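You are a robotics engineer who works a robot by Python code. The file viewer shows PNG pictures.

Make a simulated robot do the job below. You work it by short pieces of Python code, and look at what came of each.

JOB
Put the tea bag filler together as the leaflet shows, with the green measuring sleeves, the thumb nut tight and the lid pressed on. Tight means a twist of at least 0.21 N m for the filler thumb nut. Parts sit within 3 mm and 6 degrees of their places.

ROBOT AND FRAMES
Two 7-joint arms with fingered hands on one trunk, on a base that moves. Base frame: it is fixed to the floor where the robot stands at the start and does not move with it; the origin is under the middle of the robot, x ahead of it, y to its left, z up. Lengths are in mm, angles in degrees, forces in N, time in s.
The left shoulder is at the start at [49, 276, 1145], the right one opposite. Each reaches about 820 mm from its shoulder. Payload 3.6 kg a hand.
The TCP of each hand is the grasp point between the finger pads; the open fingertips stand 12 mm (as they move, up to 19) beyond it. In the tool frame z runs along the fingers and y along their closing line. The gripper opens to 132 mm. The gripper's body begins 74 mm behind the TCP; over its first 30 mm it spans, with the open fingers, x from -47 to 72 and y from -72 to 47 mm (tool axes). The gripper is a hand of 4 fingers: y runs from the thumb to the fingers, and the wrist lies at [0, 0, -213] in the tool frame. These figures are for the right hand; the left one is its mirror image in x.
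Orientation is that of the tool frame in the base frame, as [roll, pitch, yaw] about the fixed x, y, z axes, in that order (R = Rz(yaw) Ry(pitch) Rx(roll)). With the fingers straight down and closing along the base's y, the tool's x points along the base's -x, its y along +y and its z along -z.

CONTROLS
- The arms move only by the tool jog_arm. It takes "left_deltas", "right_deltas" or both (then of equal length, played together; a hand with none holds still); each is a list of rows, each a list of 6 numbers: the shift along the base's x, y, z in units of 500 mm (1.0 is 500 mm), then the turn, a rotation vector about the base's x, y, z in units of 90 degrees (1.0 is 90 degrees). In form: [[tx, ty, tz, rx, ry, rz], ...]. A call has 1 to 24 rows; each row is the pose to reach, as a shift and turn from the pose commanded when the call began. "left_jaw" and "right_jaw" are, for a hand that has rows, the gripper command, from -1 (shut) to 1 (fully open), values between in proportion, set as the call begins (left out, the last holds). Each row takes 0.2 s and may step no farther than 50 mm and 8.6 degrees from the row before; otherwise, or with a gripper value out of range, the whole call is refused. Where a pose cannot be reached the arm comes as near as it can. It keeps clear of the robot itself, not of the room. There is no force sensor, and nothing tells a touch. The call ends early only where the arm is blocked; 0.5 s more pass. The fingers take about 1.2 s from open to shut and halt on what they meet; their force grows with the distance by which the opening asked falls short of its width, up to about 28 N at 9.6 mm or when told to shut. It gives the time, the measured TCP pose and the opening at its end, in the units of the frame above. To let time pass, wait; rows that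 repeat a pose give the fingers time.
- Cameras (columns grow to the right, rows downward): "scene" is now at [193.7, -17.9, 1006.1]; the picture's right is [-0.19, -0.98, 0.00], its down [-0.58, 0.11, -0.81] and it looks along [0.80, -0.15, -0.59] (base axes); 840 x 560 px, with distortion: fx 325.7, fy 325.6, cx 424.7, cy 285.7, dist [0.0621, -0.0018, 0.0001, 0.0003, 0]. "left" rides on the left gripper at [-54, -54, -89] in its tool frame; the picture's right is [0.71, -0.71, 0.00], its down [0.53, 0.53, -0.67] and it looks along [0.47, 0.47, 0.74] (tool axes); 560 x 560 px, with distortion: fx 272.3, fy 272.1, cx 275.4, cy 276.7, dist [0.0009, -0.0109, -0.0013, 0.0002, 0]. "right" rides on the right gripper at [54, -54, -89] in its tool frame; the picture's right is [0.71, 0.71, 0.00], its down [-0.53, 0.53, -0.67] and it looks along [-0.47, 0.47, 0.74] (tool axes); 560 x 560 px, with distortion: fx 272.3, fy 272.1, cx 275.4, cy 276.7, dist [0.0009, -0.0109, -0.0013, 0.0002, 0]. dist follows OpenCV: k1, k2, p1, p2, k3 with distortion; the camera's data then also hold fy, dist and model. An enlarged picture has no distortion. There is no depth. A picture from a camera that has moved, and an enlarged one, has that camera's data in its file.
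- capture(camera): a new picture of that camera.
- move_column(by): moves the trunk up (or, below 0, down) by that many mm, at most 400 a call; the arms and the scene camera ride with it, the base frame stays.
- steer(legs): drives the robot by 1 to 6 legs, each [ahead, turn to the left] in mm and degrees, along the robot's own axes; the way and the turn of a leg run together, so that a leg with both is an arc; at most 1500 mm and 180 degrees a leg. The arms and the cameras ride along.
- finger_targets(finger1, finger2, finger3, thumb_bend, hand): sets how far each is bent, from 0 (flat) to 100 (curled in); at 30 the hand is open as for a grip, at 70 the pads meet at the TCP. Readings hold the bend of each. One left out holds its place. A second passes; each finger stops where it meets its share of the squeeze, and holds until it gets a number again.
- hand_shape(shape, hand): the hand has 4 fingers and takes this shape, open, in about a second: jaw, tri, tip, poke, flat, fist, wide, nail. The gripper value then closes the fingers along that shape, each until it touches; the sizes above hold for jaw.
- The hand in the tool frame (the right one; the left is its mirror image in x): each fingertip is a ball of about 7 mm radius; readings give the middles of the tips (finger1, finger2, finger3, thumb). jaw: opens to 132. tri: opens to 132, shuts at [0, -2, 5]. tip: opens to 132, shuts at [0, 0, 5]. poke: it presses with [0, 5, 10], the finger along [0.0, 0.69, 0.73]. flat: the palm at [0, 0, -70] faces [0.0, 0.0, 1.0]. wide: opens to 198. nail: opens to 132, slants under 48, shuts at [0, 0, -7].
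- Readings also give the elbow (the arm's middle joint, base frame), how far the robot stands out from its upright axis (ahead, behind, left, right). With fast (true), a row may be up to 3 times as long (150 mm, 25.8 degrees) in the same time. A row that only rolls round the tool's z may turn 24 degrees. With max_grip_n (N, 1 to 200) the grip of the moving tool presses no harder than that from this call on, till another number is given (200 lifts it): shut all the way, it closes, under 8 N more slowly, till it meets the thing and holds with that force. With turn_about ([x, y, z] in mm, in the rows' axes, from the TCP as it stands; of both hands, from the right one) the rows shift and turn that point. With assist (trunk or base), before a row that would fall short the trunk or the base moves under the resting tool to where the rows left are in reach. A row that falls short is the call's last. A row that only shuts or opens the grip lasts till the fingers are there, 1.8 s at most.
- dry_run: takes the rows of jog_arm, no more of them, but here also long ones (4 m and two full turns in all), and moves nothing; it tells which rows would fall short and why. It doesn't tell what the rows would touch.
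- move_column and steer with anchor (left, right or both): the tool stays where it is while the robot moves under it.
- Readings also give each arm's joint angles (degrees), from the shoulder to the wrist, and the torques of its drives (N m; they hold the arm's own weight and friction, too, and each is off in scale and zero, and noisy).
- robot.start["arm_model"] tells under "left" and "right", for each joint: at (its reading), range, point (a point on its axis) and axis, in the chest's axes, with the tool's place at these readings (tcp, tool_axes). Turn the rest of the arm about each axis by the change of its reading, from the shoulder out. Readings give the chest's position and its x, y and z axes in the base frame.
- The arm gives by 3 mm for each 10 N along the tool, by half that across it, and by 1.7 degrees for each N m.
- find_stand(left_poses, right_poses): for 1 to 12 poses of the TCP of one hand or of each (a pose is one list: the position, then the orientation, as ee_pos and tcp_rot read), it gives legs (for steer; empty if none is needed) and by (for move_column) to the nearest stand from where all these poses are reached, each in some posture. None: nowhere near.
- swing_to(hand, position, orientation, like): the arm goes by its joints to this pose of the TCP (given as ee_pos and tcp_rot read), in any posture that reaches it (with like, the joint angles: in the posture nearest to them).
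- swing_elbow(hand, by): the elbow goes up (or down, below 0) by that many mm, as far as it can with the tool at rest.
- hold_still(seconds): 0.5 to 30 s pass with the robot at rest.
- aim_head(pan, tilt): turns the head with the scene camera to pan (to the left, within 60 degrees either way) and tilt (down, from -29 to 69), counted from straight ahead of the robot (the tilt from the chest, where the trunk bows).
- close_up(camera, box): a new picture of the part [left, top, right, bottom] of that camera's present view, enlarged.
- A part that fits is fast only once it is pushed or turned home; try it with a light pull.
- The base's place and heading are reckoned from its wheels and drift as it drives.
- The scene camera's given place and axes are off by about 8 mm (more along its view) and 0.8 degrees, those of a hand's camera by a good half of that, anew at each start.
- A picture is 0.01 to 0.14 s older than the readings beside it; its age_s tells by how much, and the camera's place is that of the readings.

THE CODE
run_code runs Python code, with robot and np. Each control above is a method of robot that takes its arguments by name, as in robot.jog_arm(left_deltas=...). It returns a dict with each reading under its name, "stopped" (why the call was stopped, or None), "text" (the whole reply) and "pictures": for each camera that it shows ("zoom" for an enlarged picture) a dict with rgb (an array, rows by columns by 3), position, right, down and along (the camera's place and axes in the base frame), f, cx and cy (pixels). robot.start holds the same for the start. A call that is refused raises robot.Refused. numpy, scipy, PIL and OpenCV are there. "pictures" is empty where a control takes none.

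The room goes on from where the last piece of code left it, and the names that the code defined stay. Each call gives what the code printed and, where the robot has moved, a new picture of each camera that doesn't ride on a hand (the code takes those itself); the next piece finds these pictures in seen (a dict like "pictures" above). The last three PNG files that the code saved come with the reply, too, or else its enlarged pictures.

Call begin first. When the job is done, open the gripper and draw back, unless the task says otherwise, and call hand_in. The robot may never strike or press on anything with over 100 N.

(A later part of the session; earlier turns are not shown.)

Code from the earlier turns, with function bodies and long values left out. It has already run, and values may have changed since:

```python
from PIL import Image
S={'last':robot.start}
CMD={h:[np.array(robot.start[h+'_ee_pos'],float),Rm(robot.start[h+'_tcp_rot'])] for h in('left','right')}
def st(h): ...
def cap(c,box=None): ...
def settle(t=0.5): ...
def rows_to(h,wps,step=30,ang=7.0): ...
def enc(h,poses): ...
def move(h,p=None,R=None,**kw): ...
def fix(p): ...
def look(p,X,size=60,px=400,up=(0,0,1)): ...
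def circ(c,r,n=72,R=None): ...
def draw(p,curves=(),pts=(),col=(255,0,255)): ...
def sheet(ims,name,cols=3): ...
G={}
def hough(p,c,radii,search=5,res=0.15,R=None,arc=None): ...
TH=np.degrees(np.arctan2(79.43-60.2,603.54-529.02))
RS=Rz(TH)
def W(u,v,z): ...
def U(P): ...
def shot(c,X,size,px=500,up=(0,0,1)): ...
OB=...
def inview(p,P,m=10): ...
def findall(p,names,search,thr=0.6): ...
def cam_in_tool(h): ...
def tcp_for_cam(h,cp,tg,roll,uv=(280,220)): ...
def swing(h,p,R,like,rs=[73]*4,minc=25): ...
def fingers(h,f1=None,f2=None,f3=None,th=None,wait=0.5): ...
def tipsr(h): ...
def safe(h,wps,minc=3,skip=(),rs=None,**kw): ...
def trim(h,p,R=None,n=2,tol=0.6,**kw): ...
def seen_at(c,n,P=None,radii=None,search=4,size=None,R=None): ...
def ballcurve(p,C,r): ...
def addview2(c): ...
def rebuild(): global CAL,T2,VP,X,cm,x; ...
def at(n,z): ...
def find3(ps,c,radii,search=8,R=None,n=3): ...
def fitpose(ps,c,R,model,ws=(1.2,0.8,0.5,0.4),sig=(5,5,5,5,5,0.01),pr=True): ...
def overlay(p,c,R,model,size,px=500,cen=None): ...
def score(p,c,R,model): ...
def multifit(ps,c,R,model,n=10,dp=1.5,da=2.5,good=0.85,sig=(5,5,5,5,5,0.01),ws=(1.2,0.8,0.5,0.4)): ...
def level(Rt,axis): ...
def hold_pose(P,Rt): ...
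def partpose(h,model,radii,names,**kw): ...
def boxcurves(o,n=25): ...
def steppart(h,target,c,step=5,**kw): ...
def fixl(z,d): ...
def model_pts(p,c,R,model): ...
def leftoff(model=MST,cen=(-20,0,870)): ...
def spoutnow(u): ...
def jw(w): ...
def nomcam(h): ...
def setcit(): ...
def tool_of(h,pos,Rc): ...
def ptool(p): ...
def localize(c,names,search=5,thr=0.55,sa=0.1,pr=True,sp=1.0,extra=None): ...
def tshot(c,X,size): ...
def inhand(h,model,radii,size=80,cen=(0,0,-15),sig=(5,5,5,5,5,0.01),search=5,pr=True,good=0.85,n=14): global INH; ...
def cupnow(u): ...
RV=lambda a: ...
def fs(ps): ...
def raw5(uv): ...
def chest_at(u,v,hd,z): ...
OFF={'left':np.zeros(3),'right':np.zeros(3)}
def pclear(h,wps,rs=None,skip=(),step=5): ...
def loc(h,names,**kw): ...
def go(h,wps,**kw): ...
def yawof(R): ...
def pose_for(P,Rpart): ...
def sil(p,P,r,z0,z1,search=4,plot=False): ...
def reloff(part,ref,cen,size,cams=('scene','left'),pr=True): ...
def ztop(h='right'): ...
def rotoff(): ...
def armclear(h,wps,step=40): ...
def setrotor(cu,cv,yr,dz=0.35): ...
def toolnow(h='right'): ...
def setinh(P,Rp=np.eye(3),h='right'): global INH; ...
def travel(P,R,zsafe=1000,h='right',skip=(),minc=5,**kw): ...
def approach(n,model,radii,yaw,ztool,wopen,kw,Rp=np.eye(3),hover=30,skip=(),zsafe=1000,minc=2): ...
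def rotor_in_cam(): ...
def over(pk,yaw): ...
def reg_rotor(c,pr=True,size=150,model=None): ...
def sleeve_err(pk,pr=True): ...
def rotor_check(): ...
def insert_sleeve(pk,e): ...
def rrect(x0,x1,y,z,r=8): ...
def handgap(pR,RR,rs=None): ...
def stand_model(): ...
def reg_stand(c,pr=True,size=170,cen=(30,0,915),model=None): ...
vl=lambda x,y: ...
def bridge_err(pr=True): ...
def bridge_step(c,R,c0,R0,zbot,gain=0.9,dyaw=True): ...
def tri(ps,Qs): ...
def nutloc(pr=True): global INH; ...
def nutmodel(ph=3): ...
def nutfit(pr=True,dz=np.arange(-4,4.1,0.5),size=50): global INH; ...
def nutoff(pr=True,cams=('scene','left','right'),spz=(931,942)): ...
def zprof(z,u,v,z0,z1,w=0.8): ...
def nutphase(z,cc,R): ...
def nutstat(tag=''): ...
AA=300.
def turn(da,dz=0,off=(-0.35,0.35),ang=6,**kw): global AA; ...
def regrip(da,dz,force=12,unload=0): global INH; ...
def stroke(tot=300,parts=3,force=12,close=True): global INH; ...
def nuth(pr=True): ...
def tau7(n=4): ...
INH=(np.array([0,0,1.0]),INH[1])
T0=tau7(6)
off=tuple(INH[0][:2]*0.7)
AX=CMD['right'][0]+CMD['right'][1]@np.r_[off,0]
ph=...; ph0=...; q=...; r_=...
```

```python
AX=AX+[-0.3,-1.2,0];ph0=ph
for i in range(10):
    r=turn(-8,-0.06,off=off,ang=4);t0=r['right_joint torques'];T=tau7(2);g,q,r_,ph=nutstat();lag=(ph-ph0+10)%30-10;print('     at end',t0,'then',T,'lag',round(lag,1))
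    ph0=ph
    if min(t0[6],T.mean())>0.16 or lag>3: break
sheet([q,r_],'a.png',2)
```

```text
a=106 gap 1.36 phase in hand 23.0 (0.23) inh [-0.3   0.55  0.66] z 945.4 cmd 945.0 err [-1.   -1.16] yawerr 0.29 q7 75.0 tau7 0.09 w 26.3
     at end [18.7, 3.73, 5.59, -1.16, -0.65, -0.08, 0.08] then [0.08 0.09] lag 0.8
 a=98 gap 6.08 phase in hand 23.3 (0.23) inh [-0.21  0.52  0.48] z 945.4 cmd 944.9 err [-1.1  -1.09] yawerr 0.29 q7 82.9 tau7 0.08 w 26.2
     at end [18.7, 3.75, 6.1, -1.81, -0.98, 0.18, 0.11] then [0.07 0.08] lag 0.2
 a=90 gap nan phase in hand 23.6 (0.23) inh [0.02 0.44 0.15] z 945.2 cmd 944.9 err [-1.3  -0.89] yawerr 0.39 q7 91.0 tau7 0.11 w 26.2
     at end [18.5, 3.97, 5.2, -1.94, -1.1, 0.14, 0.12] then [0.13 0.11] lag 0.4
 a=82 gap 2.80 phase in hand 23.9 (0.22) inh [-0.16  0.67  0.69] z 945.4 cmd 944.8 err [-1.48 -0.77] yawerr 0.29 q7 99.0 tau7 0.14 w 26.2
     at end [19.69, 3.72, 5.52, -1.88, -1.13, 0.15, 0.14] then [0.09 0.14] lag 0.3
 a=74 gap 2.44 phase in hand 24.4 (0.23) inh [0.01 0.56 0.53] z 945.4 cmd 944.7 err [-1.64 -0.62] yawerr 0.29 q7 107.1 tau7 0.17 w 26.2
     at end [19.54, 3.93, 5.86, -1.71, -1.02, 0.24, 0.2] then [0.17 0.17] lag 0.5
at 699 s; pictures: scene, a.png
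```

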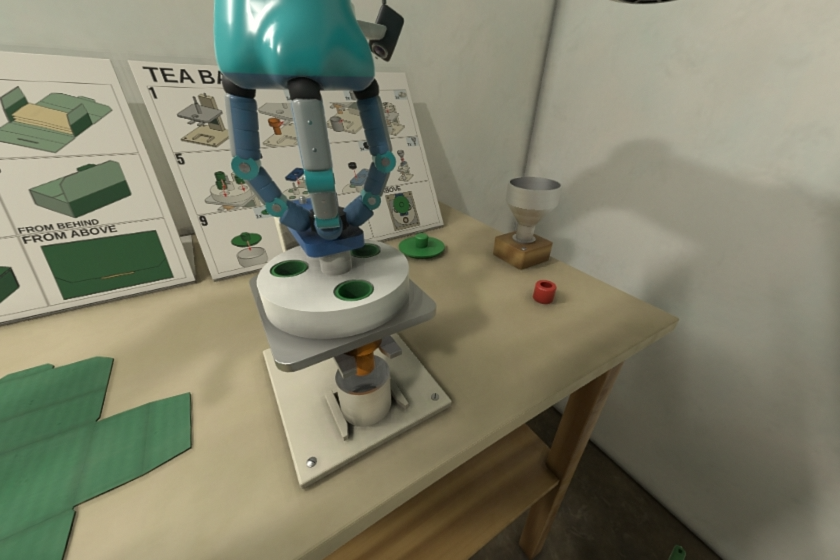

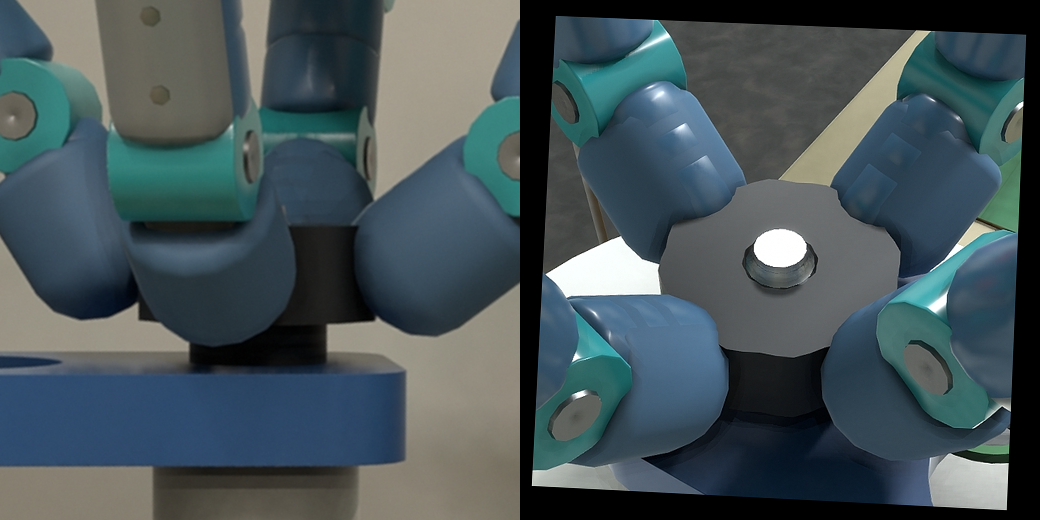

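```python
AX=AX+[-0.6,0,0];ph0=ph;LOG=[]
for i in range(6):
    r=turn(-8,-0.05,off=off,ang=4);t0=r['right_joint torques'];T=tau7(3);g,q,r_,ph=nutstat();lag=(ph-ph0+10)%30-10;print('     at end',t0,'then',T,'lag',round(lag,1))
    ph0=ph;LOG.append((AA,np.r_[t0[6],T].mean()))
    if T.mean()>0.39 or lag>4: break
print(LOG)
sheet([q,r_],'a.png',2)
```

```text
a=66 gap 6.00 phase in hand 25.1 (0.22) inh [0.13 0.46 0.45] z 945.4 cmd 944.7 err [-1.18 -0.45] yawerr 0.59 q7 114.6 tau7 0.17 w 26.0
     at end [19.02, 3.74, 5.85, -1.81, -0.91, 0.16, 0.17] then [0.16 0.15 0.17] lag 0.8
 a=58 gap 6.60 phase in hand 25.6 (0.23) inh [0.13 0.5  0.52] z 945.4 cmd 944.6 err [-1.29 -0.27] yawerr 0.69 q7 122.5 tau7 0.18 w 25.8
     at end [19.4, 3.71, 5.49, -1.89, -0.95, 0.15, 0.19] then [0.2  0.19 0.18] lag 0.4
 a=50 gap 5.28 phase in hand 25.9 (0.24) inh [0.03 0.59 0.54] z 945.2 cmd 944.6 err [-1.38 -0.07] yawerr 0.39 q7 130.9 tau7 0.21 w 25.8
     at end [17.66, 4.33, 5.2, -1.71, -1.09, -0.02, 0.27] then [0.21 0.19 0.21] lag 0.3
 a=42 gap nan phase in hand 26.6 (0.23) inh [0.16 0.27 0.44] z 945.4 cmd 944.5 err [-1.54  0.14] yawerr 0.49 q7 138.9 tau7 0.25 w 25.7
     at end [18.23, 4.08, 5.2, -1.82, -0.84, 0.49, 0.21] then [0.23 0.21 0.25] lag 0.7
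 a=34 gap 5.96 phase in hand 27.4 (0.24) inh [0.45 0.08 0.16] z 945.4 cmd 944.5 err [-1.46  0.26] yawerr 0.59 q7 146.6 tau7 0.25 w 25.7
     at end [18.52, 5.03, 5.29, -2.59, -0.96, 0.65, 0.32] then [0.29 0.27 0.25] lag 0.8
 a=26 gap 0.28 phase in hand 28.1 (0.23) inh [0.52 0.02 0.06] z 945.3 cmd 944.4 err [-1.46  0.48] yawerr 0.59 q7 154.6 tau7 0.29 w 26.1
     at end [18.13, 4.46, 5.92, -1.9, -0.6, 0.48, 0.33] then [0.28 0.31 0.29] lag 0.7
[(65.93999999999994, np.float64(0.1625)), (57.93999999999994, np.float64(0.19)), (49.93999999999994, np.float64(0.21999999999999997)), (41.93999999999994, np.float64(0.225)), (33.93999999999994, np.float64(0.2825)), (25.93999999999994, np.float64(0.30250000000000005))]
at 714 s; pictures: scene, a.png
```

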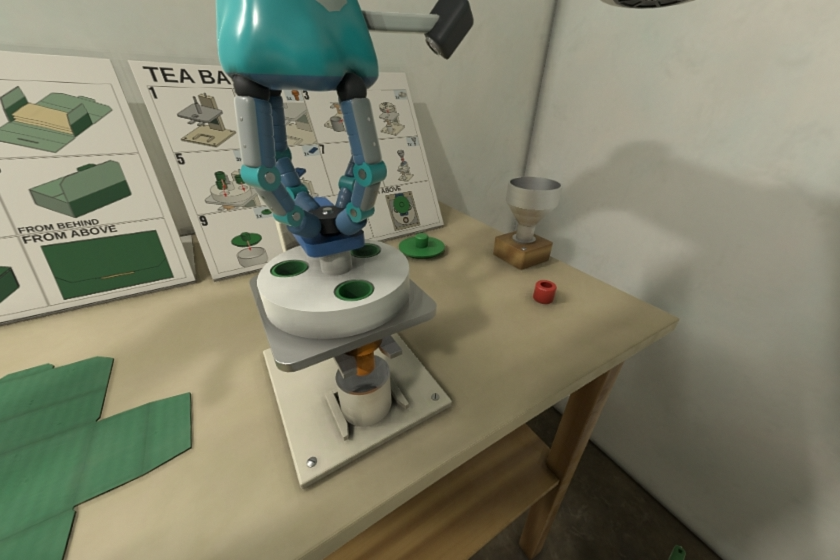

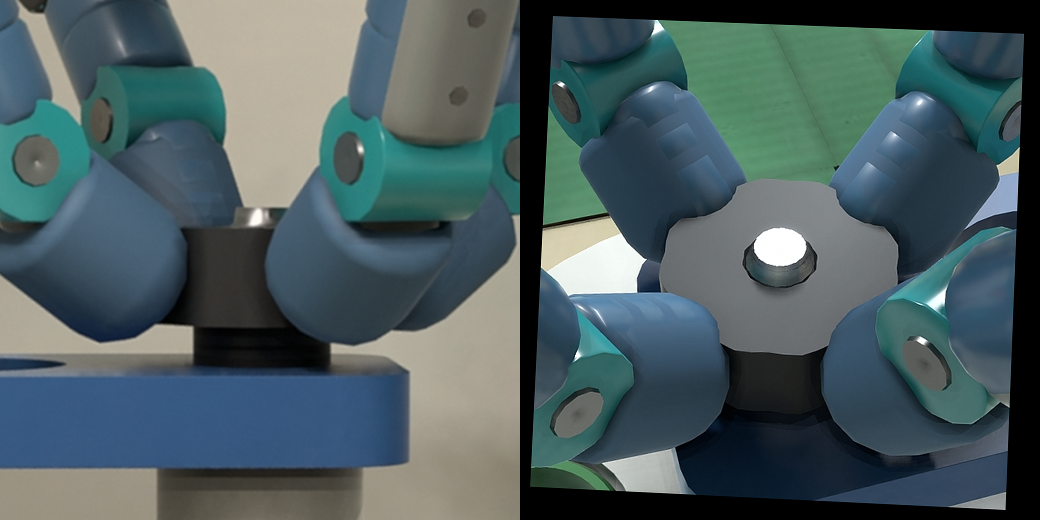

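```python
r=turn(0.6,0,off=off,ang=4)   # take the wind-up off before letting go
AX=AX+[-0.8,0.3,0]
regrip(102.5,1.2,force=28);INH=(np.array([0,0,1.0]),INH[1]);nutstat('open');T0=tau7(6);print('zero',T0,T0.mean())
move('right',jaw=-1,max_grip_n=28,hold=5,show=False);settle();g,q,r_,ph=nutstat('shut');print(tau7(3),S['last']['right_joint torques'])
off=tuple(INH[0][:2]*0.7);ph0=ph;AX=CMD['right'][0]+CMD['right'][1]@np.r_[off,0]
for i in range(6):
    r=turn(-5,-0.02,off=off,ang=2.5);t0=r['right_joint torques'];T=tau7(3);g,q,r_,ph=nutstat();lag=(ph-ph0+10)%30-10;print('     at end',t0,'then',T,'lag',round(lag,1))
    ph0=ph
    if np.r_[t0[6],T].mean()-0.037>0.33: break
sheet([q,r_],'a.png',2)
```

```text
open a=129 gap 6.12 phase in hand 15.9 (0.22) inh [ 0.49 -0.65  2.58] z 947.1 cmd 945.6 err [ 0.2  -0.55] yawerr -0.11 q7 52.7 tau7 0.06 w 44.6
zero [ 0.04  0.04  0.04  0.   -0.02  0.07] 0.028333333333333332
shut a=129 gap 2.72 phase in hand 16.3 (0.21) inh [ 1.1  -1.31  2.1 ] z 944.2 cmd 945.6 err [-2.3  -0.15] yawerr -0.01 q7 52.8 tau7 0.03 w 27.7
[0.05 0.04 0.02] [18.36, 3.64, 5.31, -1.63, -0.68, 0.13, 0.02]
 a=124 gap 1.64 phase in hand 20.3 (0.23) inh [ 0.64 -0.61  2.2 ] z 944.1 cmd 945.6 err [-1.68  0.15] yawerr 0.69 q7 57.2 tau7 0.15 w 27.9
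     at end [17.67, 3.66, 5.04, -1.78, -0.75, 0.14, 0.2] then [0.13 0.12 0.15] lag 4.0
 a=119 gap 2.28 phase in hand 25.3 (0.23) inh [ 0.31 -0.1   2.09] z 946.8 cmd 945.6 err [-0.37  1.05] yawerr 0.39 q7 62.1 tau7 0.24 w 28.0
     at end [18.48, 3.23, 5.08, -1.69, -0.66, -0.09, 0.21] then [0.24 0.23 0.24] lag 5.0
 a=114 gap -1.28 phase in hand 27.3 (0.23) inh [ 0.17 -0.43  2.44] z 947.3 cmd 945.6 err [-0.37  0.64] yawerr 0.89 q7 66.8 tau7 0.28 w 28.0
     at end [19.74, 3.94, 6.36, -0.37, 0.04, 0.18, 0.32] then [0.31 0.27 0.28] lag 2.0
 a=109 gap -0.20 phase in hand 28.1 (0.23) inh [-0.02 -0.42  2.68] z 946.2 cmd 945.6 err [-0.58 -0.16] yawerr 0.69 q7 72.1 tau7 0.26 w 27.5
     at end [20.53, 3.24, 5.84, -0.33, -0.12, 0.24, 0.32] then [0.32 0.33 0.26] lag 0.8
 a=104 gap -0.28 phase in hand 28.8 (0.24) inh [-0.46 -0.08  3.08] z 946.4 cmd 945.5 err [-0.29 -0.27] yawerr 0.69 q7 77.0 tau7 0.29 w 27.5
     at end [19.55, 4.46, 6.7, -1.42, -0.6, 0.31, 0.33] then [0.33 0.28 0.29] lag 0.7
 a=99 gap -0.28 phase in hand 0.0 (0.25) inh [-0.46 -0.2   3.07] z 946.4 cmd 945.5 err [-0.42 -0.37] yawerr 0.69 q7 81.9 tau7 0.31 w 27.5
     at end [20.53, 3.93, 6.34, -1.75, -0.56, 0.42, 0.38] then [0.31 0.35 0.31] lag 1.2
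at 742 s; pictures: scene, a.png
```

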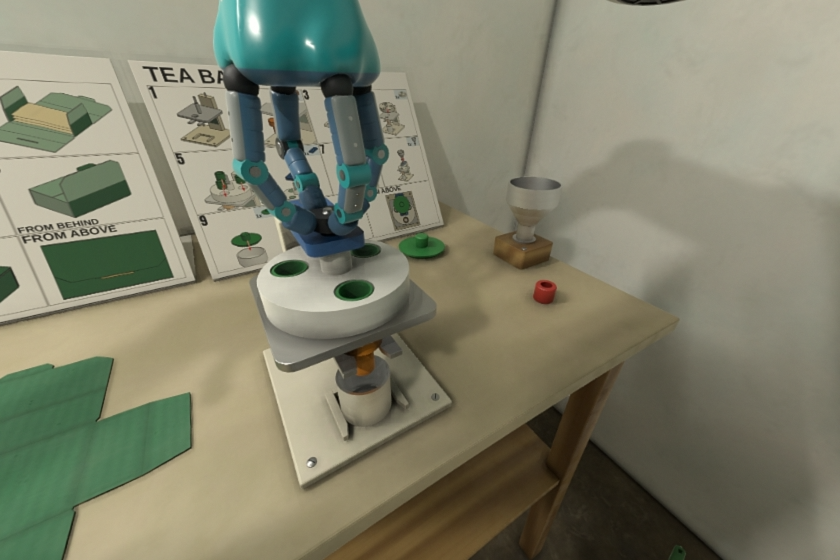

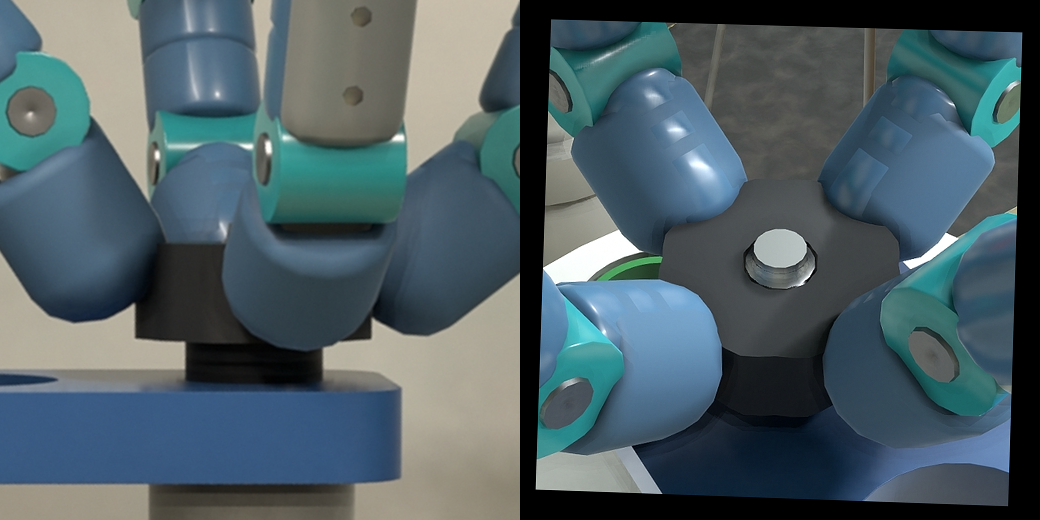

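```python
for i in range(2):
    r=turn(-5,-0.4,off=off,ang=2.5);t0=r['right_joint torques'];T=tau7(3);g,q,r_,ph=nutstat();lag=(ph-ph0+10)%30-10;print('     at end',t0,'then',T,'lag',round(lag,1))
    ph0=ph
    if np.r_[t0[6],T].mean()-0.033>0.36: break
turn(0.6,0,off=off,ang=4)
move('right',jaw=jw(50),hold=5,show=False);settle();g,q,r_,ph=nutstat('open');print(tau7(4))
safe('right',[(CMD['right'][0]+[0,0,45],CMD['right'][1])],minc=-20,step=10);settle()
sheet([shot(c,W(20,0,925),130,520) for c in('scene','left','right')],'a.png',3)
```

```text
a=94 gap -0.36 phase in hand 0.5 (0.24) inh [-0.14 -0.32  2.67] z 946.2 cmd 945.1 err [-0.45 -0.17] yawerr 1.09 q7 86.7 tau7 0.36 w 27.5
     at end [19.93, 3.72, 6.07, -1.48, -0.84, 0.02, 0.39] then [0.38 0.4  0.36] lag 0.5
 a=89 gap nan phase in hand 1.0 (0.24) inh [ 0.23 -0.64  2.51] z 946.9 cmd 944.7 err [-1.4   0.44] yawerr 0.89 q7 92.0 tau7 0.36 w 27.5
     at end [20.87, 3.05, 6.57, -1.17, -0.65, -0.26, 0.43] then [0.39 0.37 0.36] lag 0.5
open a=90 gap nan phase in hand 2.1 (0.22) inh [ 0.46 -0.25  2.16] z 945.9 cmd 944.7 err [-0.09  0.05] yawerr -0.11 q7 92.0 tau7 0.0 w 51.1
[0.04 0.06 0.04 0.05]
clear [(8.8, 'bridge', 'th'), (17.5, 'spindle', 'th'), (26.0, 'hub', 'th'), (33.9, 'pin', 'th')]
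t=754.5 right pos [528.2  59.7 990.1] rot [-179.9   -0.3  -76. ] err [0.81 0.95 1.49] [-0.27 -0.17 -0.11] w 51.1 
   q [ 77.6  52.5 -55.8 119.  -85.4 101.3  92.5] tau [16.98  3.05  4.23 -1.05 -0.11  0.04  0.01] bend [55.0, 55.0, 55.0, 54.0]
at 755 s; pictures: scene, a.png
```

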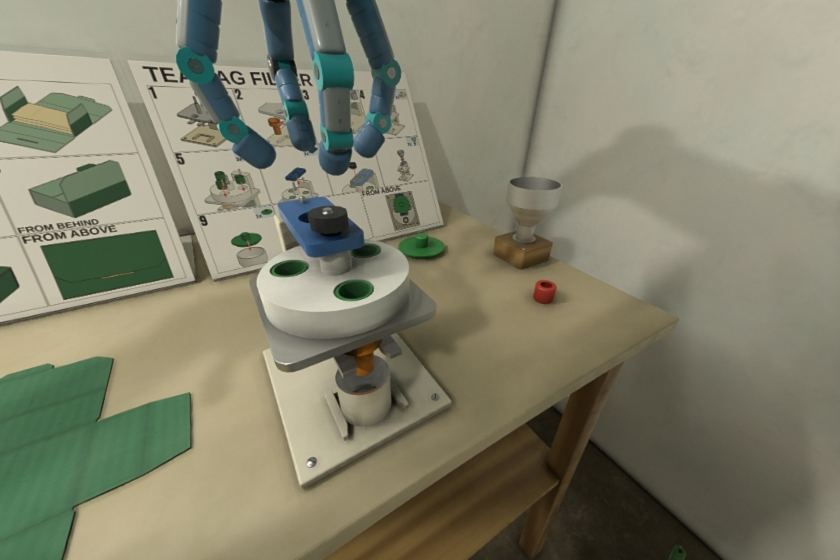

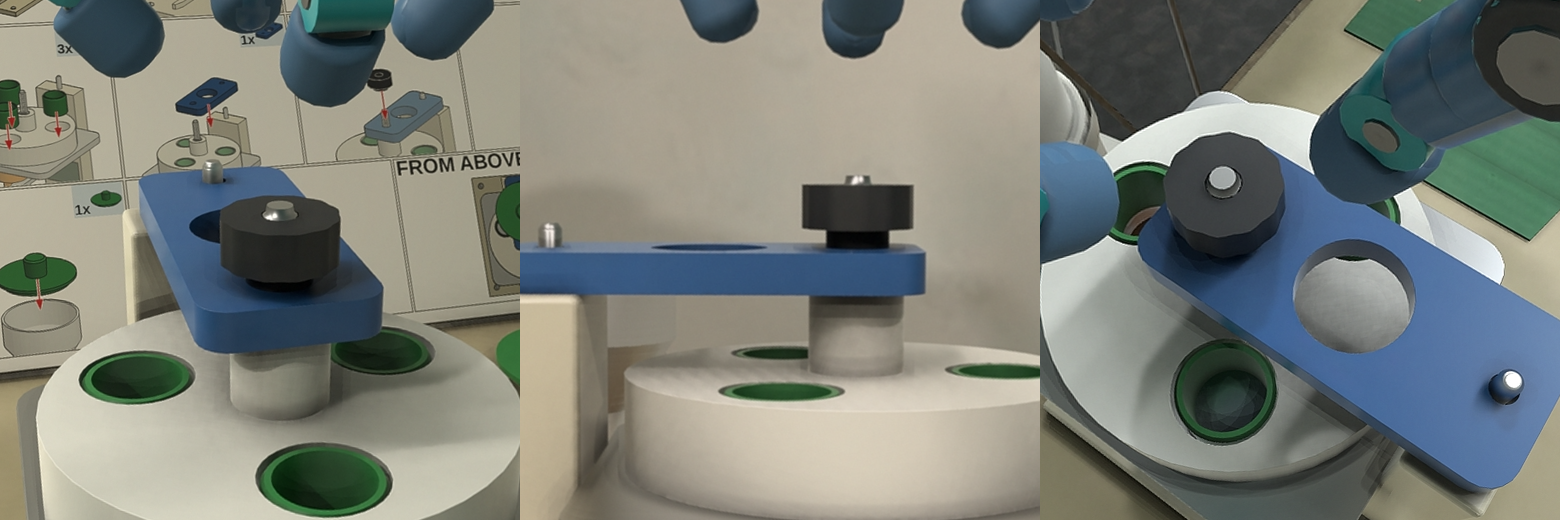

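```python
try: rotor_check()
except Exception as ex: print('rc',ex)
print(OB['hopper'],OB['hopper2'],OB['block'],OB['lid'],OB['knob'],OB['spindle'],OB['bridge'])
z1=cap('scene',[370,85,450,235]);z2=cap('scene',[490,165,575,275])
sheet([z1,z2],'a.png',2)
```

```text
rotor 0.83 [ -0.22  -0.13 917.5 ] yaw 0.05443389524013398
('c', np.float64(115.85638416762104), np.float64(-355.6297376419237), 40, 835, 889) ('c', np.float64(115.85638416762104), np.float64(-355.6297376419237), 25, 790, 835) ('b', 81, 153, -391, -319, 761, 794) ('c', np.float64(227.84409779983088), np.float64(-219.5973147021835), 42, 761, 770) ('c', np.float64(227.84409779983088), np.float64(-219.5973147021835), 12, 770, 788) ('c', 0, 0, 6, 873, 946) ('b', -16, 89, -22, 22, 918, 928.3)
at 755 s; pictures: a.png
```

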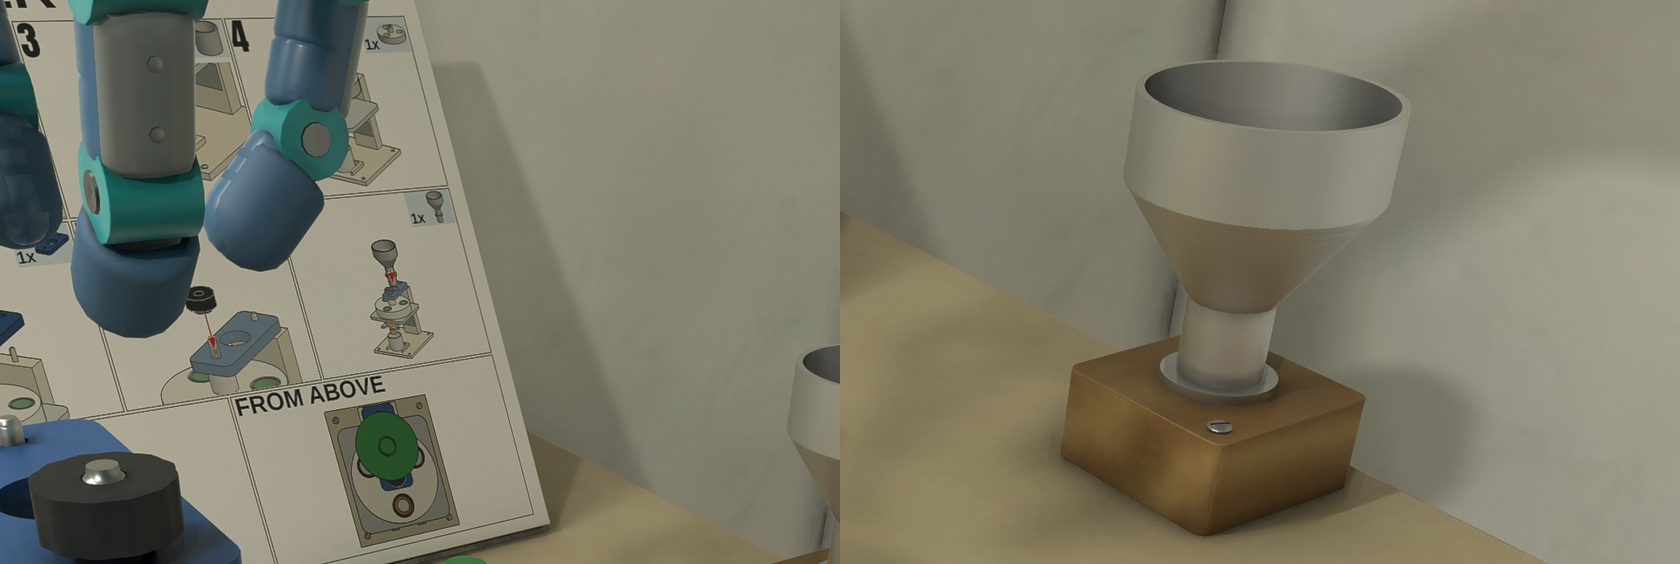

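```python
z=shot('right',W(38,0,930),110)['src']
Qs,s1=hough(z,W(0,0,946.2),[3.0],3);Qp,s2=hough(z,W(77,0,934.4),[2.0],3)
for r in(14.1,14.2,14.3,14.4,14.5):
    Qh,s3=hough(z,W(36.7,0,928.4),[r],3);print(r,U(Qh),round(s3,3))
Qn,s4=hough(z,W(0,0,944.3),[13.75],3)
Qh,s3=hough(z,W(36.7,0,928.4),[14.3],3)
print('spindle',U(Qs),s1,'nut',U(Qn),s4,'pin',U(Qp),s2,'hole',U(Qh),s3)
for n in('rh1','rh2','rh3'):
    Q,s=hough(z,G[n],[11.35,14.5],3) if inview(z,G[n]) else (G[n],0);print(n,U(Q)-U(G[n]),round(s,2))
Image.fromarray(draw(look(z,W(38,0,930),110,700),[circ(Qh,14.3),circ(Qs,3,24),circ(Qp,2,16),circ(Qn,13.75)])).save('a.png')
OB['nutm']=('c',0,0,14,928,945)
```

```text
14.1 [ 36.82  -1.3  928.4 ] 0.726
14.2 [ 36.79  -1.3  928.4 ] 0.809
14.3 [ 36.73  -1.31 928.4 ] 0.87
14.4 [ 36.66  -1.3  928.4 ] 0.916
14.5 [ 36.61  -1.3  928.4 ] 0.945
spindle [ -0.79  -0.89 946.2 ] 0.9708791971206665 nut [ -0.61  -0.99 944.3 ] 0.8738800287246704 pin [ 76.63  -0.67 934.4 ] 0.9733132123947144 hole [ 36.73  -1.31 928.4 ] 0.8695804476737976
rh1 [-0.64 -1.56  0.  ] 0.23
rh2 [-0.39 -1.25  0.  ] 0.87
rh3 [-0.01 -1.23  0.  ] 0.11
at 755 s; pictures: a.png
```

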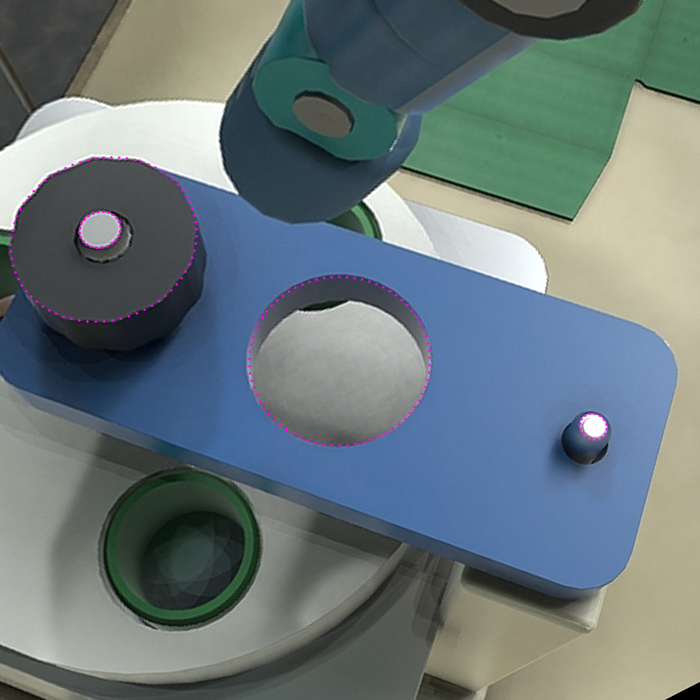

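```python
HOLE=W(37.1,-0.3,928.4)
move('right',CMD['right'][0]+[0,0,12],jaw=jw(112),hold=3,show=False)
OFF['right']=np.zeros(3)
Ph=G['hopper'].copy()
travel(Ph+[0,0,45],RV(TH+60),zsafe=1000,step=30);settle()
zA=shot('right',Ph,110)['src']
safe('right',[(Ph+[0,0,45],RV(TH+135))],minc=5);settle()
zB=shot('right',Ph,110)['src']
Qs=[hough(z,Ph,[37.4,40],5) for z in(zA,zB)];print([(U(q),round(s,2)) for q,s in Qs])
X=tri([zA,zB],[q for q,s in Qs]);print(U(X))
for z in(zA,zB):
    print([(r,round(hough(z,X,[r],1.5)[1],2)) for r in (36.8,37.1,37.4,37.7,38,39.4,39.7,40,40.3,40.6)])
sheet([draw(look(z,X,120,600),[circ(X,37.4),circ(X,40)]) for z in(zA,zB)],'a.png',2)
```

```text
clear [(37.6, 'hopper', 'f1'), (44.8, 'nutm', 'f3'), (45.9, 'spindle', 'f3'), (55.0, 'pin', 'th')]
t=759.8 right pos [ 728.3 -257.7  934.9] rot [-180.     0.  -105.6] err [-0.46 -1.12  2.2 ] [-0.   -0.   -0.07] w 110.6 
   q [ 52.6  89.9 -53.8  89.4 -84.1  84.2  52.7] tau [12.51  6.19  4.31 -1.5  -0.04  0.02 -0.01] bend [36.0, 36.0, 36.0, 37.0]
clear [(37.5, 'hopper', 'f1'), (92.9, 'hopper2', 'f1'), (127.4, 'block', 'f1'), (145.8, 'red', 'f2')]
t=762.8 right pos [ 729.5 -257.4  934.7] rot [179.8   0.1 -30.3] err [ 0.74 -0.82  2.  ] [-0.12  0.19  0.23] w 110.6 
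   q [ 51.2  88.9 -51.5  89.  -85.   85.3 -22.4] tau [13.08  6.51  4.63 -1.44 -0.14 -0.03  0.06] bend [36.0, 36.0, 36.0, 37.0]
[(array([ 116.32, -352.84,  888.8 ]), 0.98), (array([ 116.4 , -355.94,  888.8 ]), 0.44)]
[ 117.55 -355.44  892.05]
[(36.8, 0.91), (37.1, 0.5), (37.4, 0.64), (37.7, 0.67), (38, 0.62), (39.4, 0.7), (39.7, 0.46), (40, 0.39), (40.3, 0.35), (40.6, 0.32)]
[(36.8, 0.53), (37.1, 0.63), (37.4, 0.57), (37.7, 0.44), (38, 0.66), (39.4, 0.35), (39.7, 0.31), (40, 0.27), (40.3, 0.25), (40.6, 0.23)]
at 763 s; pictures: scene, a.png
```

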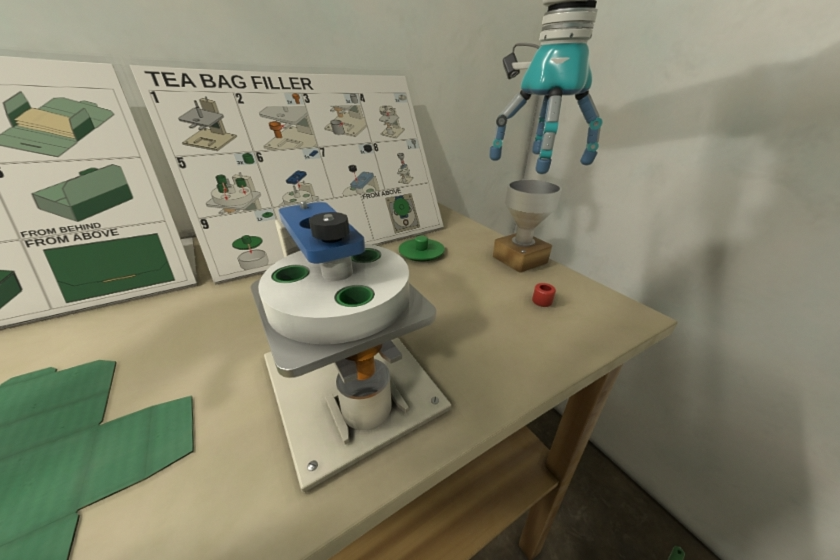

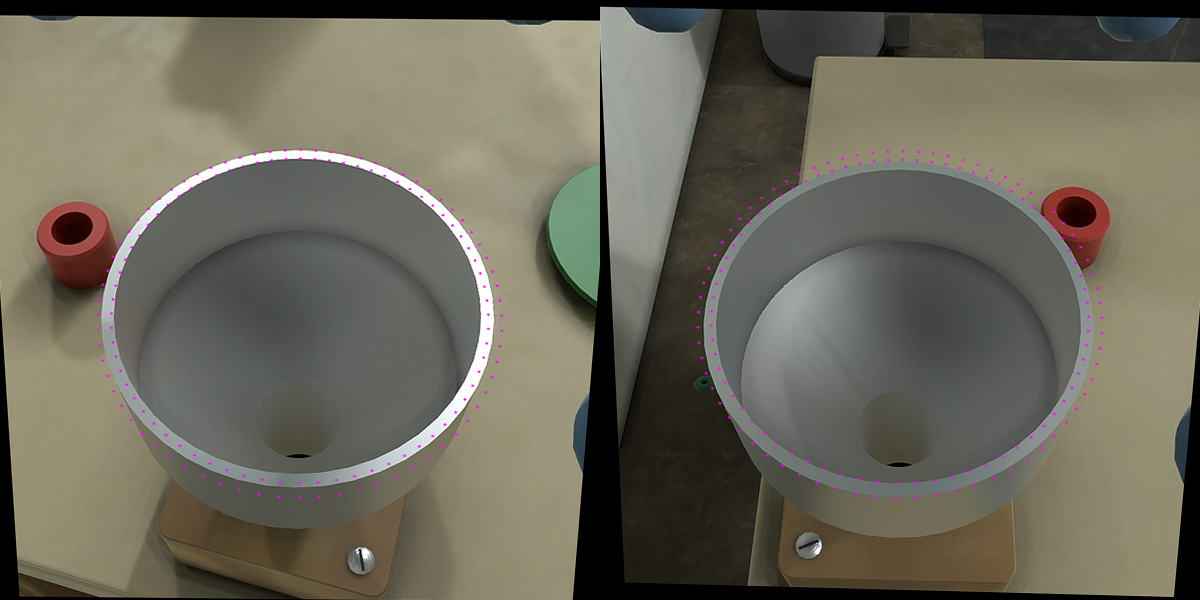

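```python
hopm=[('c',37.5,0,'all'),('c',40,0,'all')]
for z in(zA,zB):
    sc,c,R=multifit([z],W(116.3,-354,888.8),np.eye(3),hopm,sig=(5,5,5,3,3,.01),good=0.93,n=20,dp=2,da=0.5);print(round(sc,2),U(c),np.degrees((RS.T@R[:,2])[:2]))
    print('  cyl bottom',[(float(h),round(score(z,c,R,[('c',40,-h,'near')]),2)) for h in np.arange(24,34,1.)])
    print('  inner',[(float(h),round(score(z,c,R,[('c',37.5,-h,'far')]),2)) for h in np.arange(24,34,1.)])
sheet([overlay(zB,c,R,hopm,120,600),shot('scene',Ph+[0,0,-55],160,600)],'a.png',2)
```

```text
1.0 [ 116.26 -352.72  888.56] [-0.04 -0.11]
  cyl bottom [(24.0, 0.17), (25.0, 0.17), (26.0, 0.17), (27.0, 0.31), (28.0, 0.92), (29.0, 0.42), (30.0, 0.22), (31.0, 0.19), (32.0, 0.14), (33.0, 0.11)]
  inner [(24.0, 0.0), (25.0, 0.03), (26.0, 0.11), (27.0, 0.11), (28.0, 0.64), (29.0, 0.0), (30.0, 0.0), (31.0, 0.08), (32.0, 0.03), (33.0, 0.03)]
0.99 [ 115.79 -355.8   886.72] [-0.15 -0.11]
  cyl bottom [(24.0, 0.11), (25.0, 0.14), (26.0, 0.17), (27.0, 0.28), (28.0, 0.86), (29.0, 0.36), (30.0, 0.25), (31.0, 0.22), (32.0, 0.17), (33.0, 0.11)]
  inner [(24.0, 0.0), (25.0, 0.0), (26.0, 0.0), (27.0, 0.0), (28.0, 0.92), (29.0, 0.0), (30.0, 0.0), (31.0, 0.0), (32.0, 0.03), (33.0, 0.0)]
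at 763 s; pictures: a.png
```

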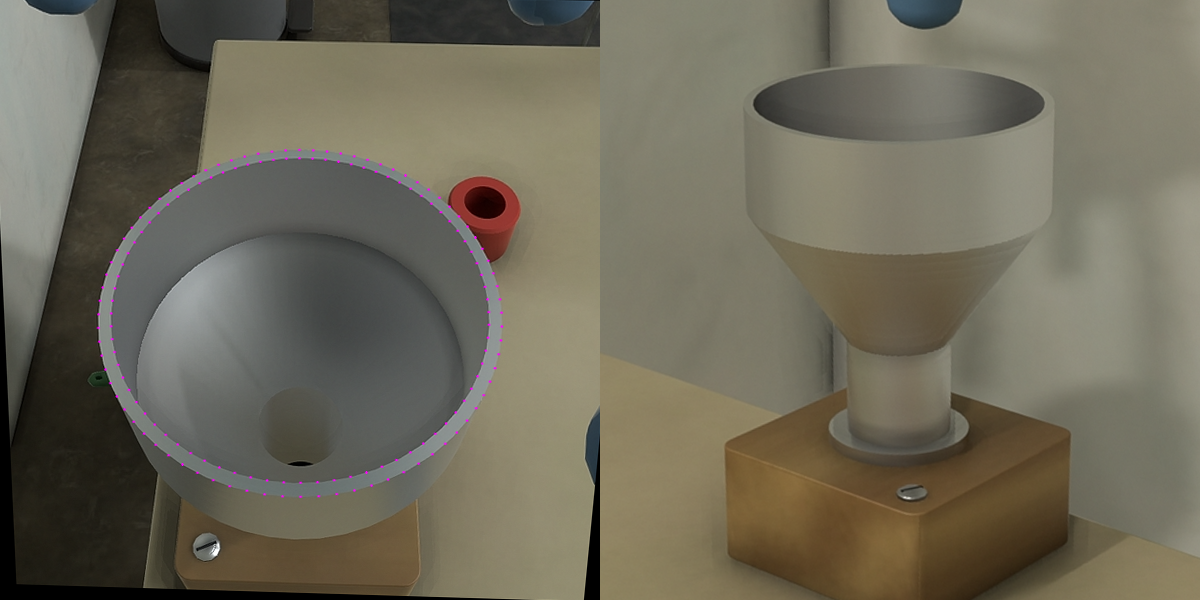

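```python
hopm=[('c',37.5,0,'all'),('c',40,0,'all'),('c',37.5,-28,'far')]
HK=dict(size=105,cen=(0,0,-8),good=0.8,sig=(5,5,5,4,4,.01))
setinh(c);R=RV(TH+135)
for hv in(18,-9,-9):
    im=inhand('right',hopm,[37.5,40],**HK);tp,Rt=toolnow()
    d=Rt@(INH[0]-[0,0,hv])
    if np.linalg.norm(d)<0.7: break
    safe('right',[(CMD['right'][0]+d,R)],minc=2,step=9,show=False);settle();INH=(np.array([0,0,float(hv)]),INH[1])
im=inhand('right',hopm,[37.5,40],**HK);st('right');print(S['last']['right_fingertips'])
sheet([im,shot('scene',Ph+[0,0,-35],200,560)],'a.png',2)
```

```text
U [ 115.78 -355.81  886.71] tilt(u,v) [-0.11 -0.18] in hand [-0.59 -0.12 46.08] moved [-0.01  0.01  0.01] turned 0.21 score 0.98
clear [(16.3, 'hopper', 'f1'), (67.2, 'hopper2', 'f1'), (99.4, 'block', 'f1'), (120.8, 'red', 'f3')]
  U [ 115.06 -354.44  889.02] tilt(u,v) [-0.03 -0.06] in hand [ 0.29 -0.65 17.48] moved [ 0.29 -0.65 -0.52] turned 0.02 score 0.97
clear [(12.8, 'hopper', 'f1'), (45.6, 'hopper2', 'f2'), (73.1, 'block', 'f1'), (97.9, 'red', 'f3')]
  U [ 116.11 -354.85  889.34] tilt(u,v) [ 0.01 -0.1 ] in hand [-0.43 -0.46 -9.03] moved [-0.43 -0.46 -0.03] turned 0.04 score 0.95
  U [ 116.13 -354.84  889.36] tilt(u,v) [-0.01 -0.11] in hand [-0.42 -0.48 -9.04] moved [ 0.01 -0.02 -0.02] turned 0.02 score 0.93
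t=766.6 right pos [ 728.8 -256.2  879.4] rot [179.9  -0.1 -30.4] err [-0.06 -0.46  1.27] [-0.14 -0.04  0.13] w 110.6 
   q [ 46.6  85.9 -53.4  88.  -88.   78.9 -22.1] tau [11.59  7.44  4.78 -0.59 -0.04 -0.08  0.03] bend [36.0, 36.0, 36.0, 37.0]
[[61.6, 0.1, 4.6], [-0.3, 61.8, 4.4], [-61.9, -0.8, 6.4], [0.5, -63.0, 5.7]]
at 767 s; pictures: scene, a.png
```

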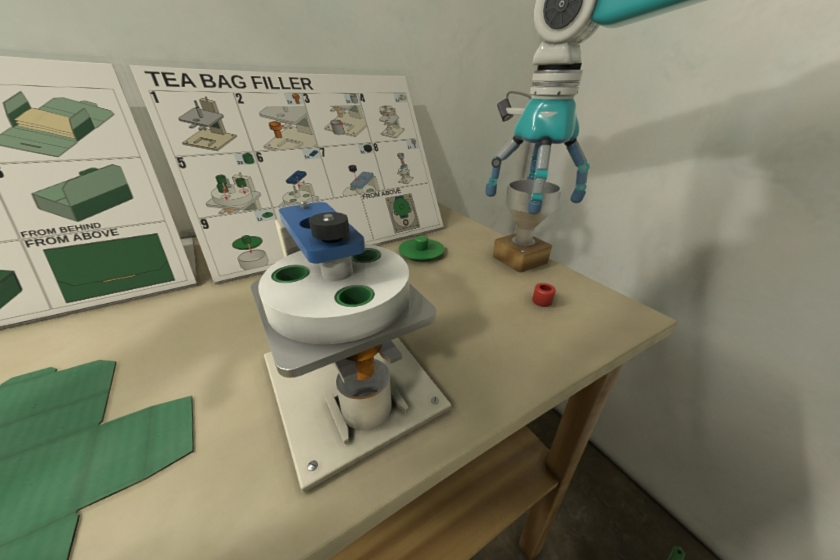

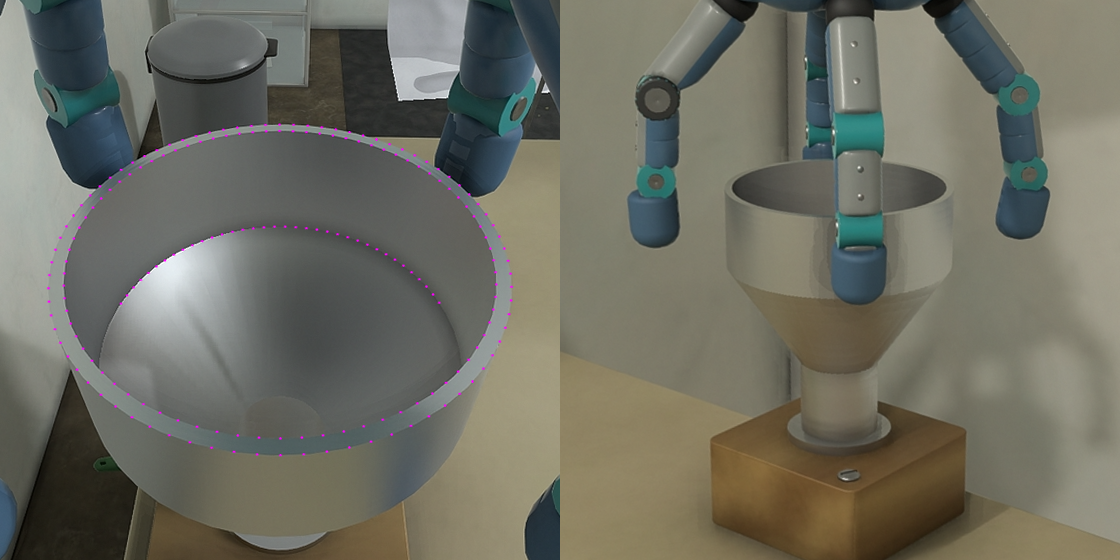

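```python
move('right',jaw=jw(90),hold=3,show=False,max_grip_n=10);settle()
move('right',jaw=-1,max_grip_n=10,hold=6);settle()
im=inhand('right',hopm,[37.5,40],**HK);print(S['last']['right_fingertips'],INH[1][:,2])
sheet([im,shot('scene',Ph+[0,0,-35],200,560)],'a.png',2)
```

```text
t=771.2 right pos [ 728.8 -257.4  879.5] rot [179.9  -0.1 -30.4] err [-0.06 -1.66  1.37] [-0.14 -0.04  0.13] w 71.9 
   q [ 46.6  85.9 -53.4  88.  -88.   78.9 -22.1] tau [13.29  7.42  4.7  -0.92 -0.14 -0.04  0.05] bend [49.0, 49.0, 48.0, 48.0]
  U [ 116.16 -354.88  889.35] tilt(u,v) [ 0.14 -0.04] in hand [-0.4  -0.56 -9.42] moved [ 0.02 -0.07 -0.38] turned 0.17 score 0.9
[[41.8, 0.3, 5.4], [0.0, 41.8, 4.5], [-43.1, 0.1, 4.8], [0.0, -42.1, 5.8]] [ 0. -0. -1.]
at 772 s; pictures: scene, a.png
```

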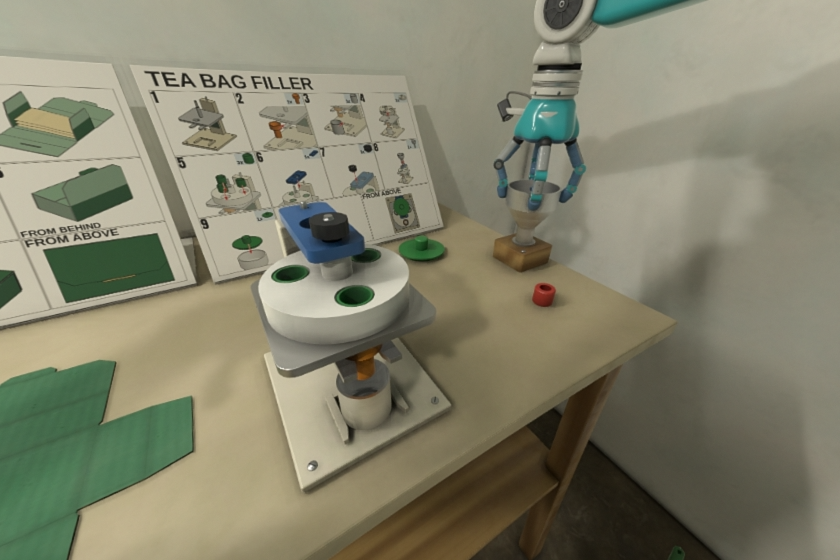

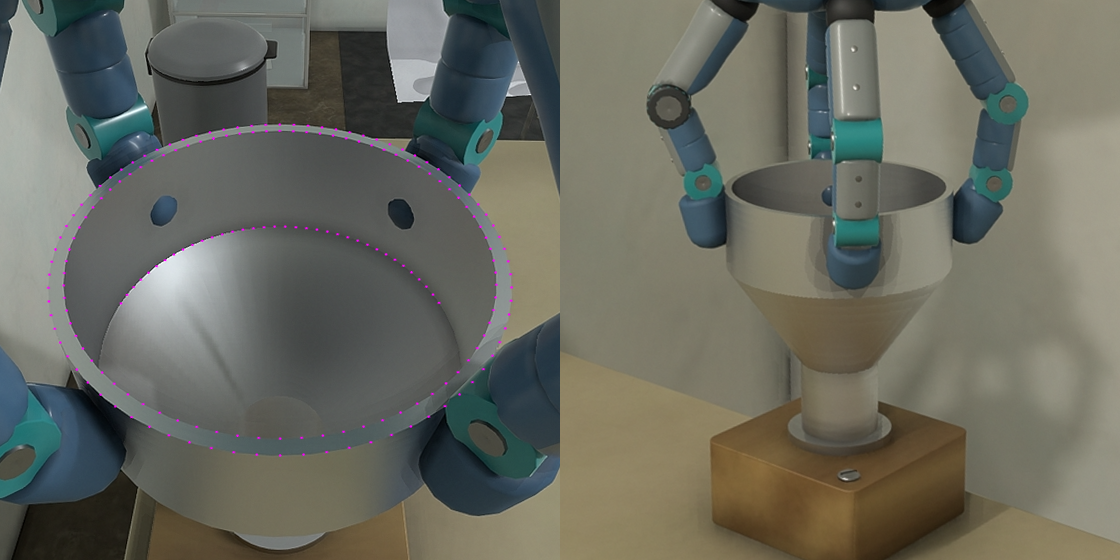

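```python
for k in('hopper','hopper2'): OB.pop(k,None)
for dz in(4,8,12,16):
    move('right',CMD['right'][0]+[0,0,dz],step=4,show=False);settle()
    I0=INH[0].copy();im=inhand('right',hopm,[37.5,40],**HK);print('    tau',S['last']['right_joint torques'])
    if np.linalg.norm(INH[0]-I0)>1.5: print('slip');break
sheet([im,shot('scene',Ph+[0,0,-45],200,560),shot('scene',Ph+[0,0,-80],70,560)],'a.png',3)
```

```text
U [ 115.24 -354.27  892.88] tilt(u,v) [0.18 0.15] in hand [-0.41 -0.56 -9.41] moved [-0.01 -0.01  0.01] turned 0.04 score 0.9
    tau [13.02, 7.17, 5.11, -1.17, -0.09, -0.03, 0.04]
  U [ 115.   -353.7   901.74] tilt(u,v) [0.11 0.06] in hand [-0.4  -0.57 -9.43] moved [ 0.01 -0.   -0.01] turned 0.04 score 0.92
    tau [12.84, 7.5, 5.16, -0.98, -0.13, -0.05, 0.01]
  U [ 116.99 -354.36  913.83] tilt(u,v) [0.11 0.07] in hand [-0.4  -0.57 -9.42] moved [-0.   -0.    0.01] turned 0.02 score 0.95
    tau [12.95, 7.3, 5.09, -1.28, -0.14, -0.06, 0.03]
  U [ 116.38 -352.78  931.01] tilt(u,v) [0.09 0.04] in hand [-0.39 -0.6  -9.35] moved [ 0.01 -0.03  0.07] turned 0.12 score 0.92
    tau [12.79, 6.74, 5.34, -1.06, -0.13, -0.1, 0.02]
at 777 s; pictures: scene, a.png
```

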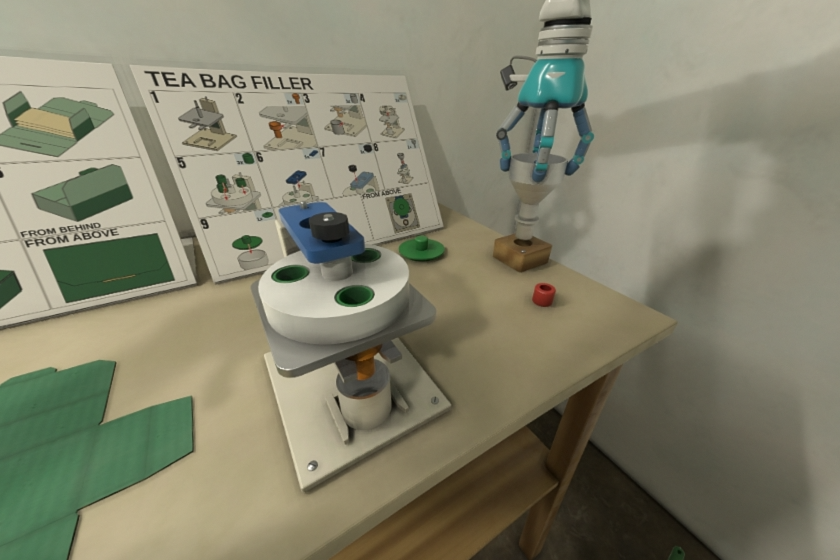

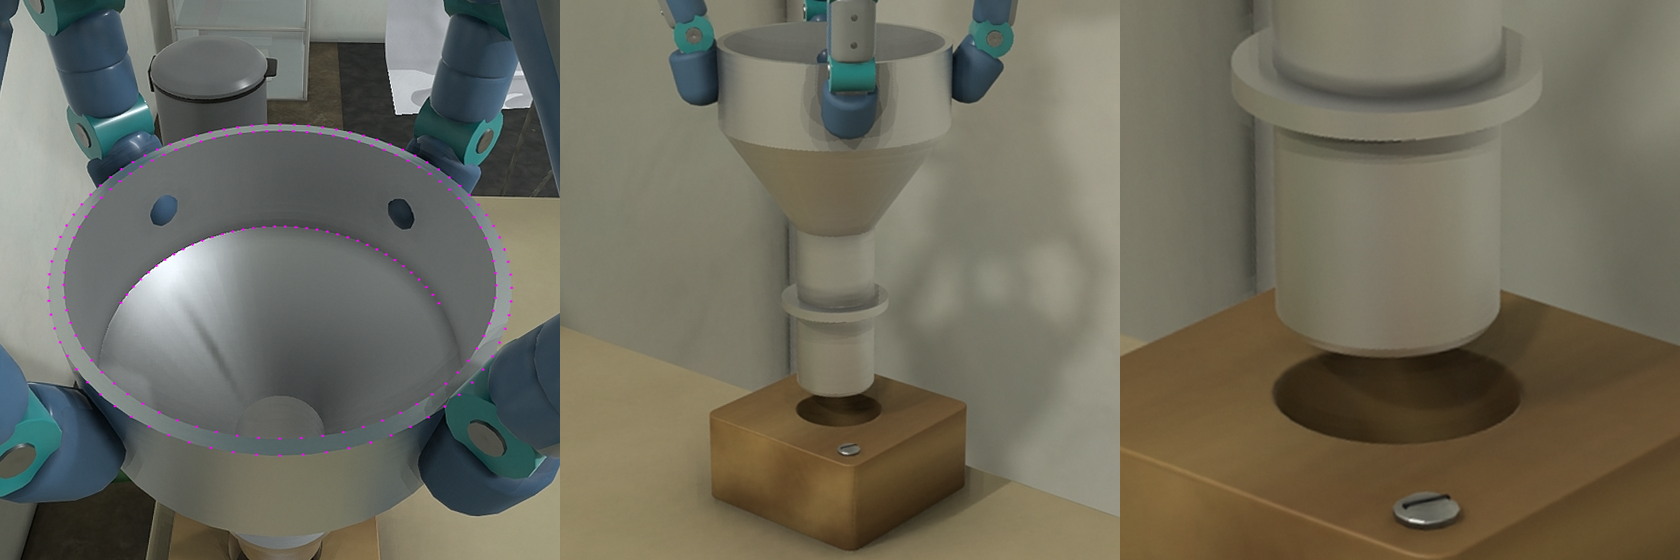

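```python
move('right',CMD['right'][0]+[0,0,70],step=15);settle()
R=RV(TH+135);p0=CMD['right'][0]
wps=[(np.r_[p0[:2],1085],R),(W(37,0,1085),R),(W(37,0,1014),R)]
poses=rows_to('right',wps,40,7)
print(len(poses),robot.dry_run(right_deltas=enc('right',poses))['text'])
print({k:v for k,v in S['last'].items() if 'chest' in k or 'elbow' in k or 'column' in k})
```

```text
t=778.8 right pos [ 730.  -256.   989.2] rot [-180.    -0.1  -30.4] err [ 1.14 -0.26  1.07] [-0.05 -0.09  0.13] w 72.0 
   q [ 56.1  90.4 -48.6  88.2 -83.1  92.9 -22.5] tau [12.68  6.25  5.09 -1.58 -0.15 -0.05  0.04] bend [49.0, 49.0, 48.0, 48.0]
15 every row is in reach
right fingertips at the last pose, as now bent (base frame): [[600.0, 47.0, 1009.0], [542.0, 32.0, 1009.0], [526.0, 90.0, 1009.0], [585.0, 105.0, 1009.0]]
{'left_elbow': [163.2, 607.9, 1083.5], 'right_elbow': [480.7, -406.8, 1187.0], 'chest position': [118.0, 57.4, 1139.3], 'chest axes': [[0.9104, 0.4123, -0.0339], [-0.4126, 0.9109, 0.0001], [0.031, 0.0139, 0.9994]]}
at 779 s; pictures: scene
```

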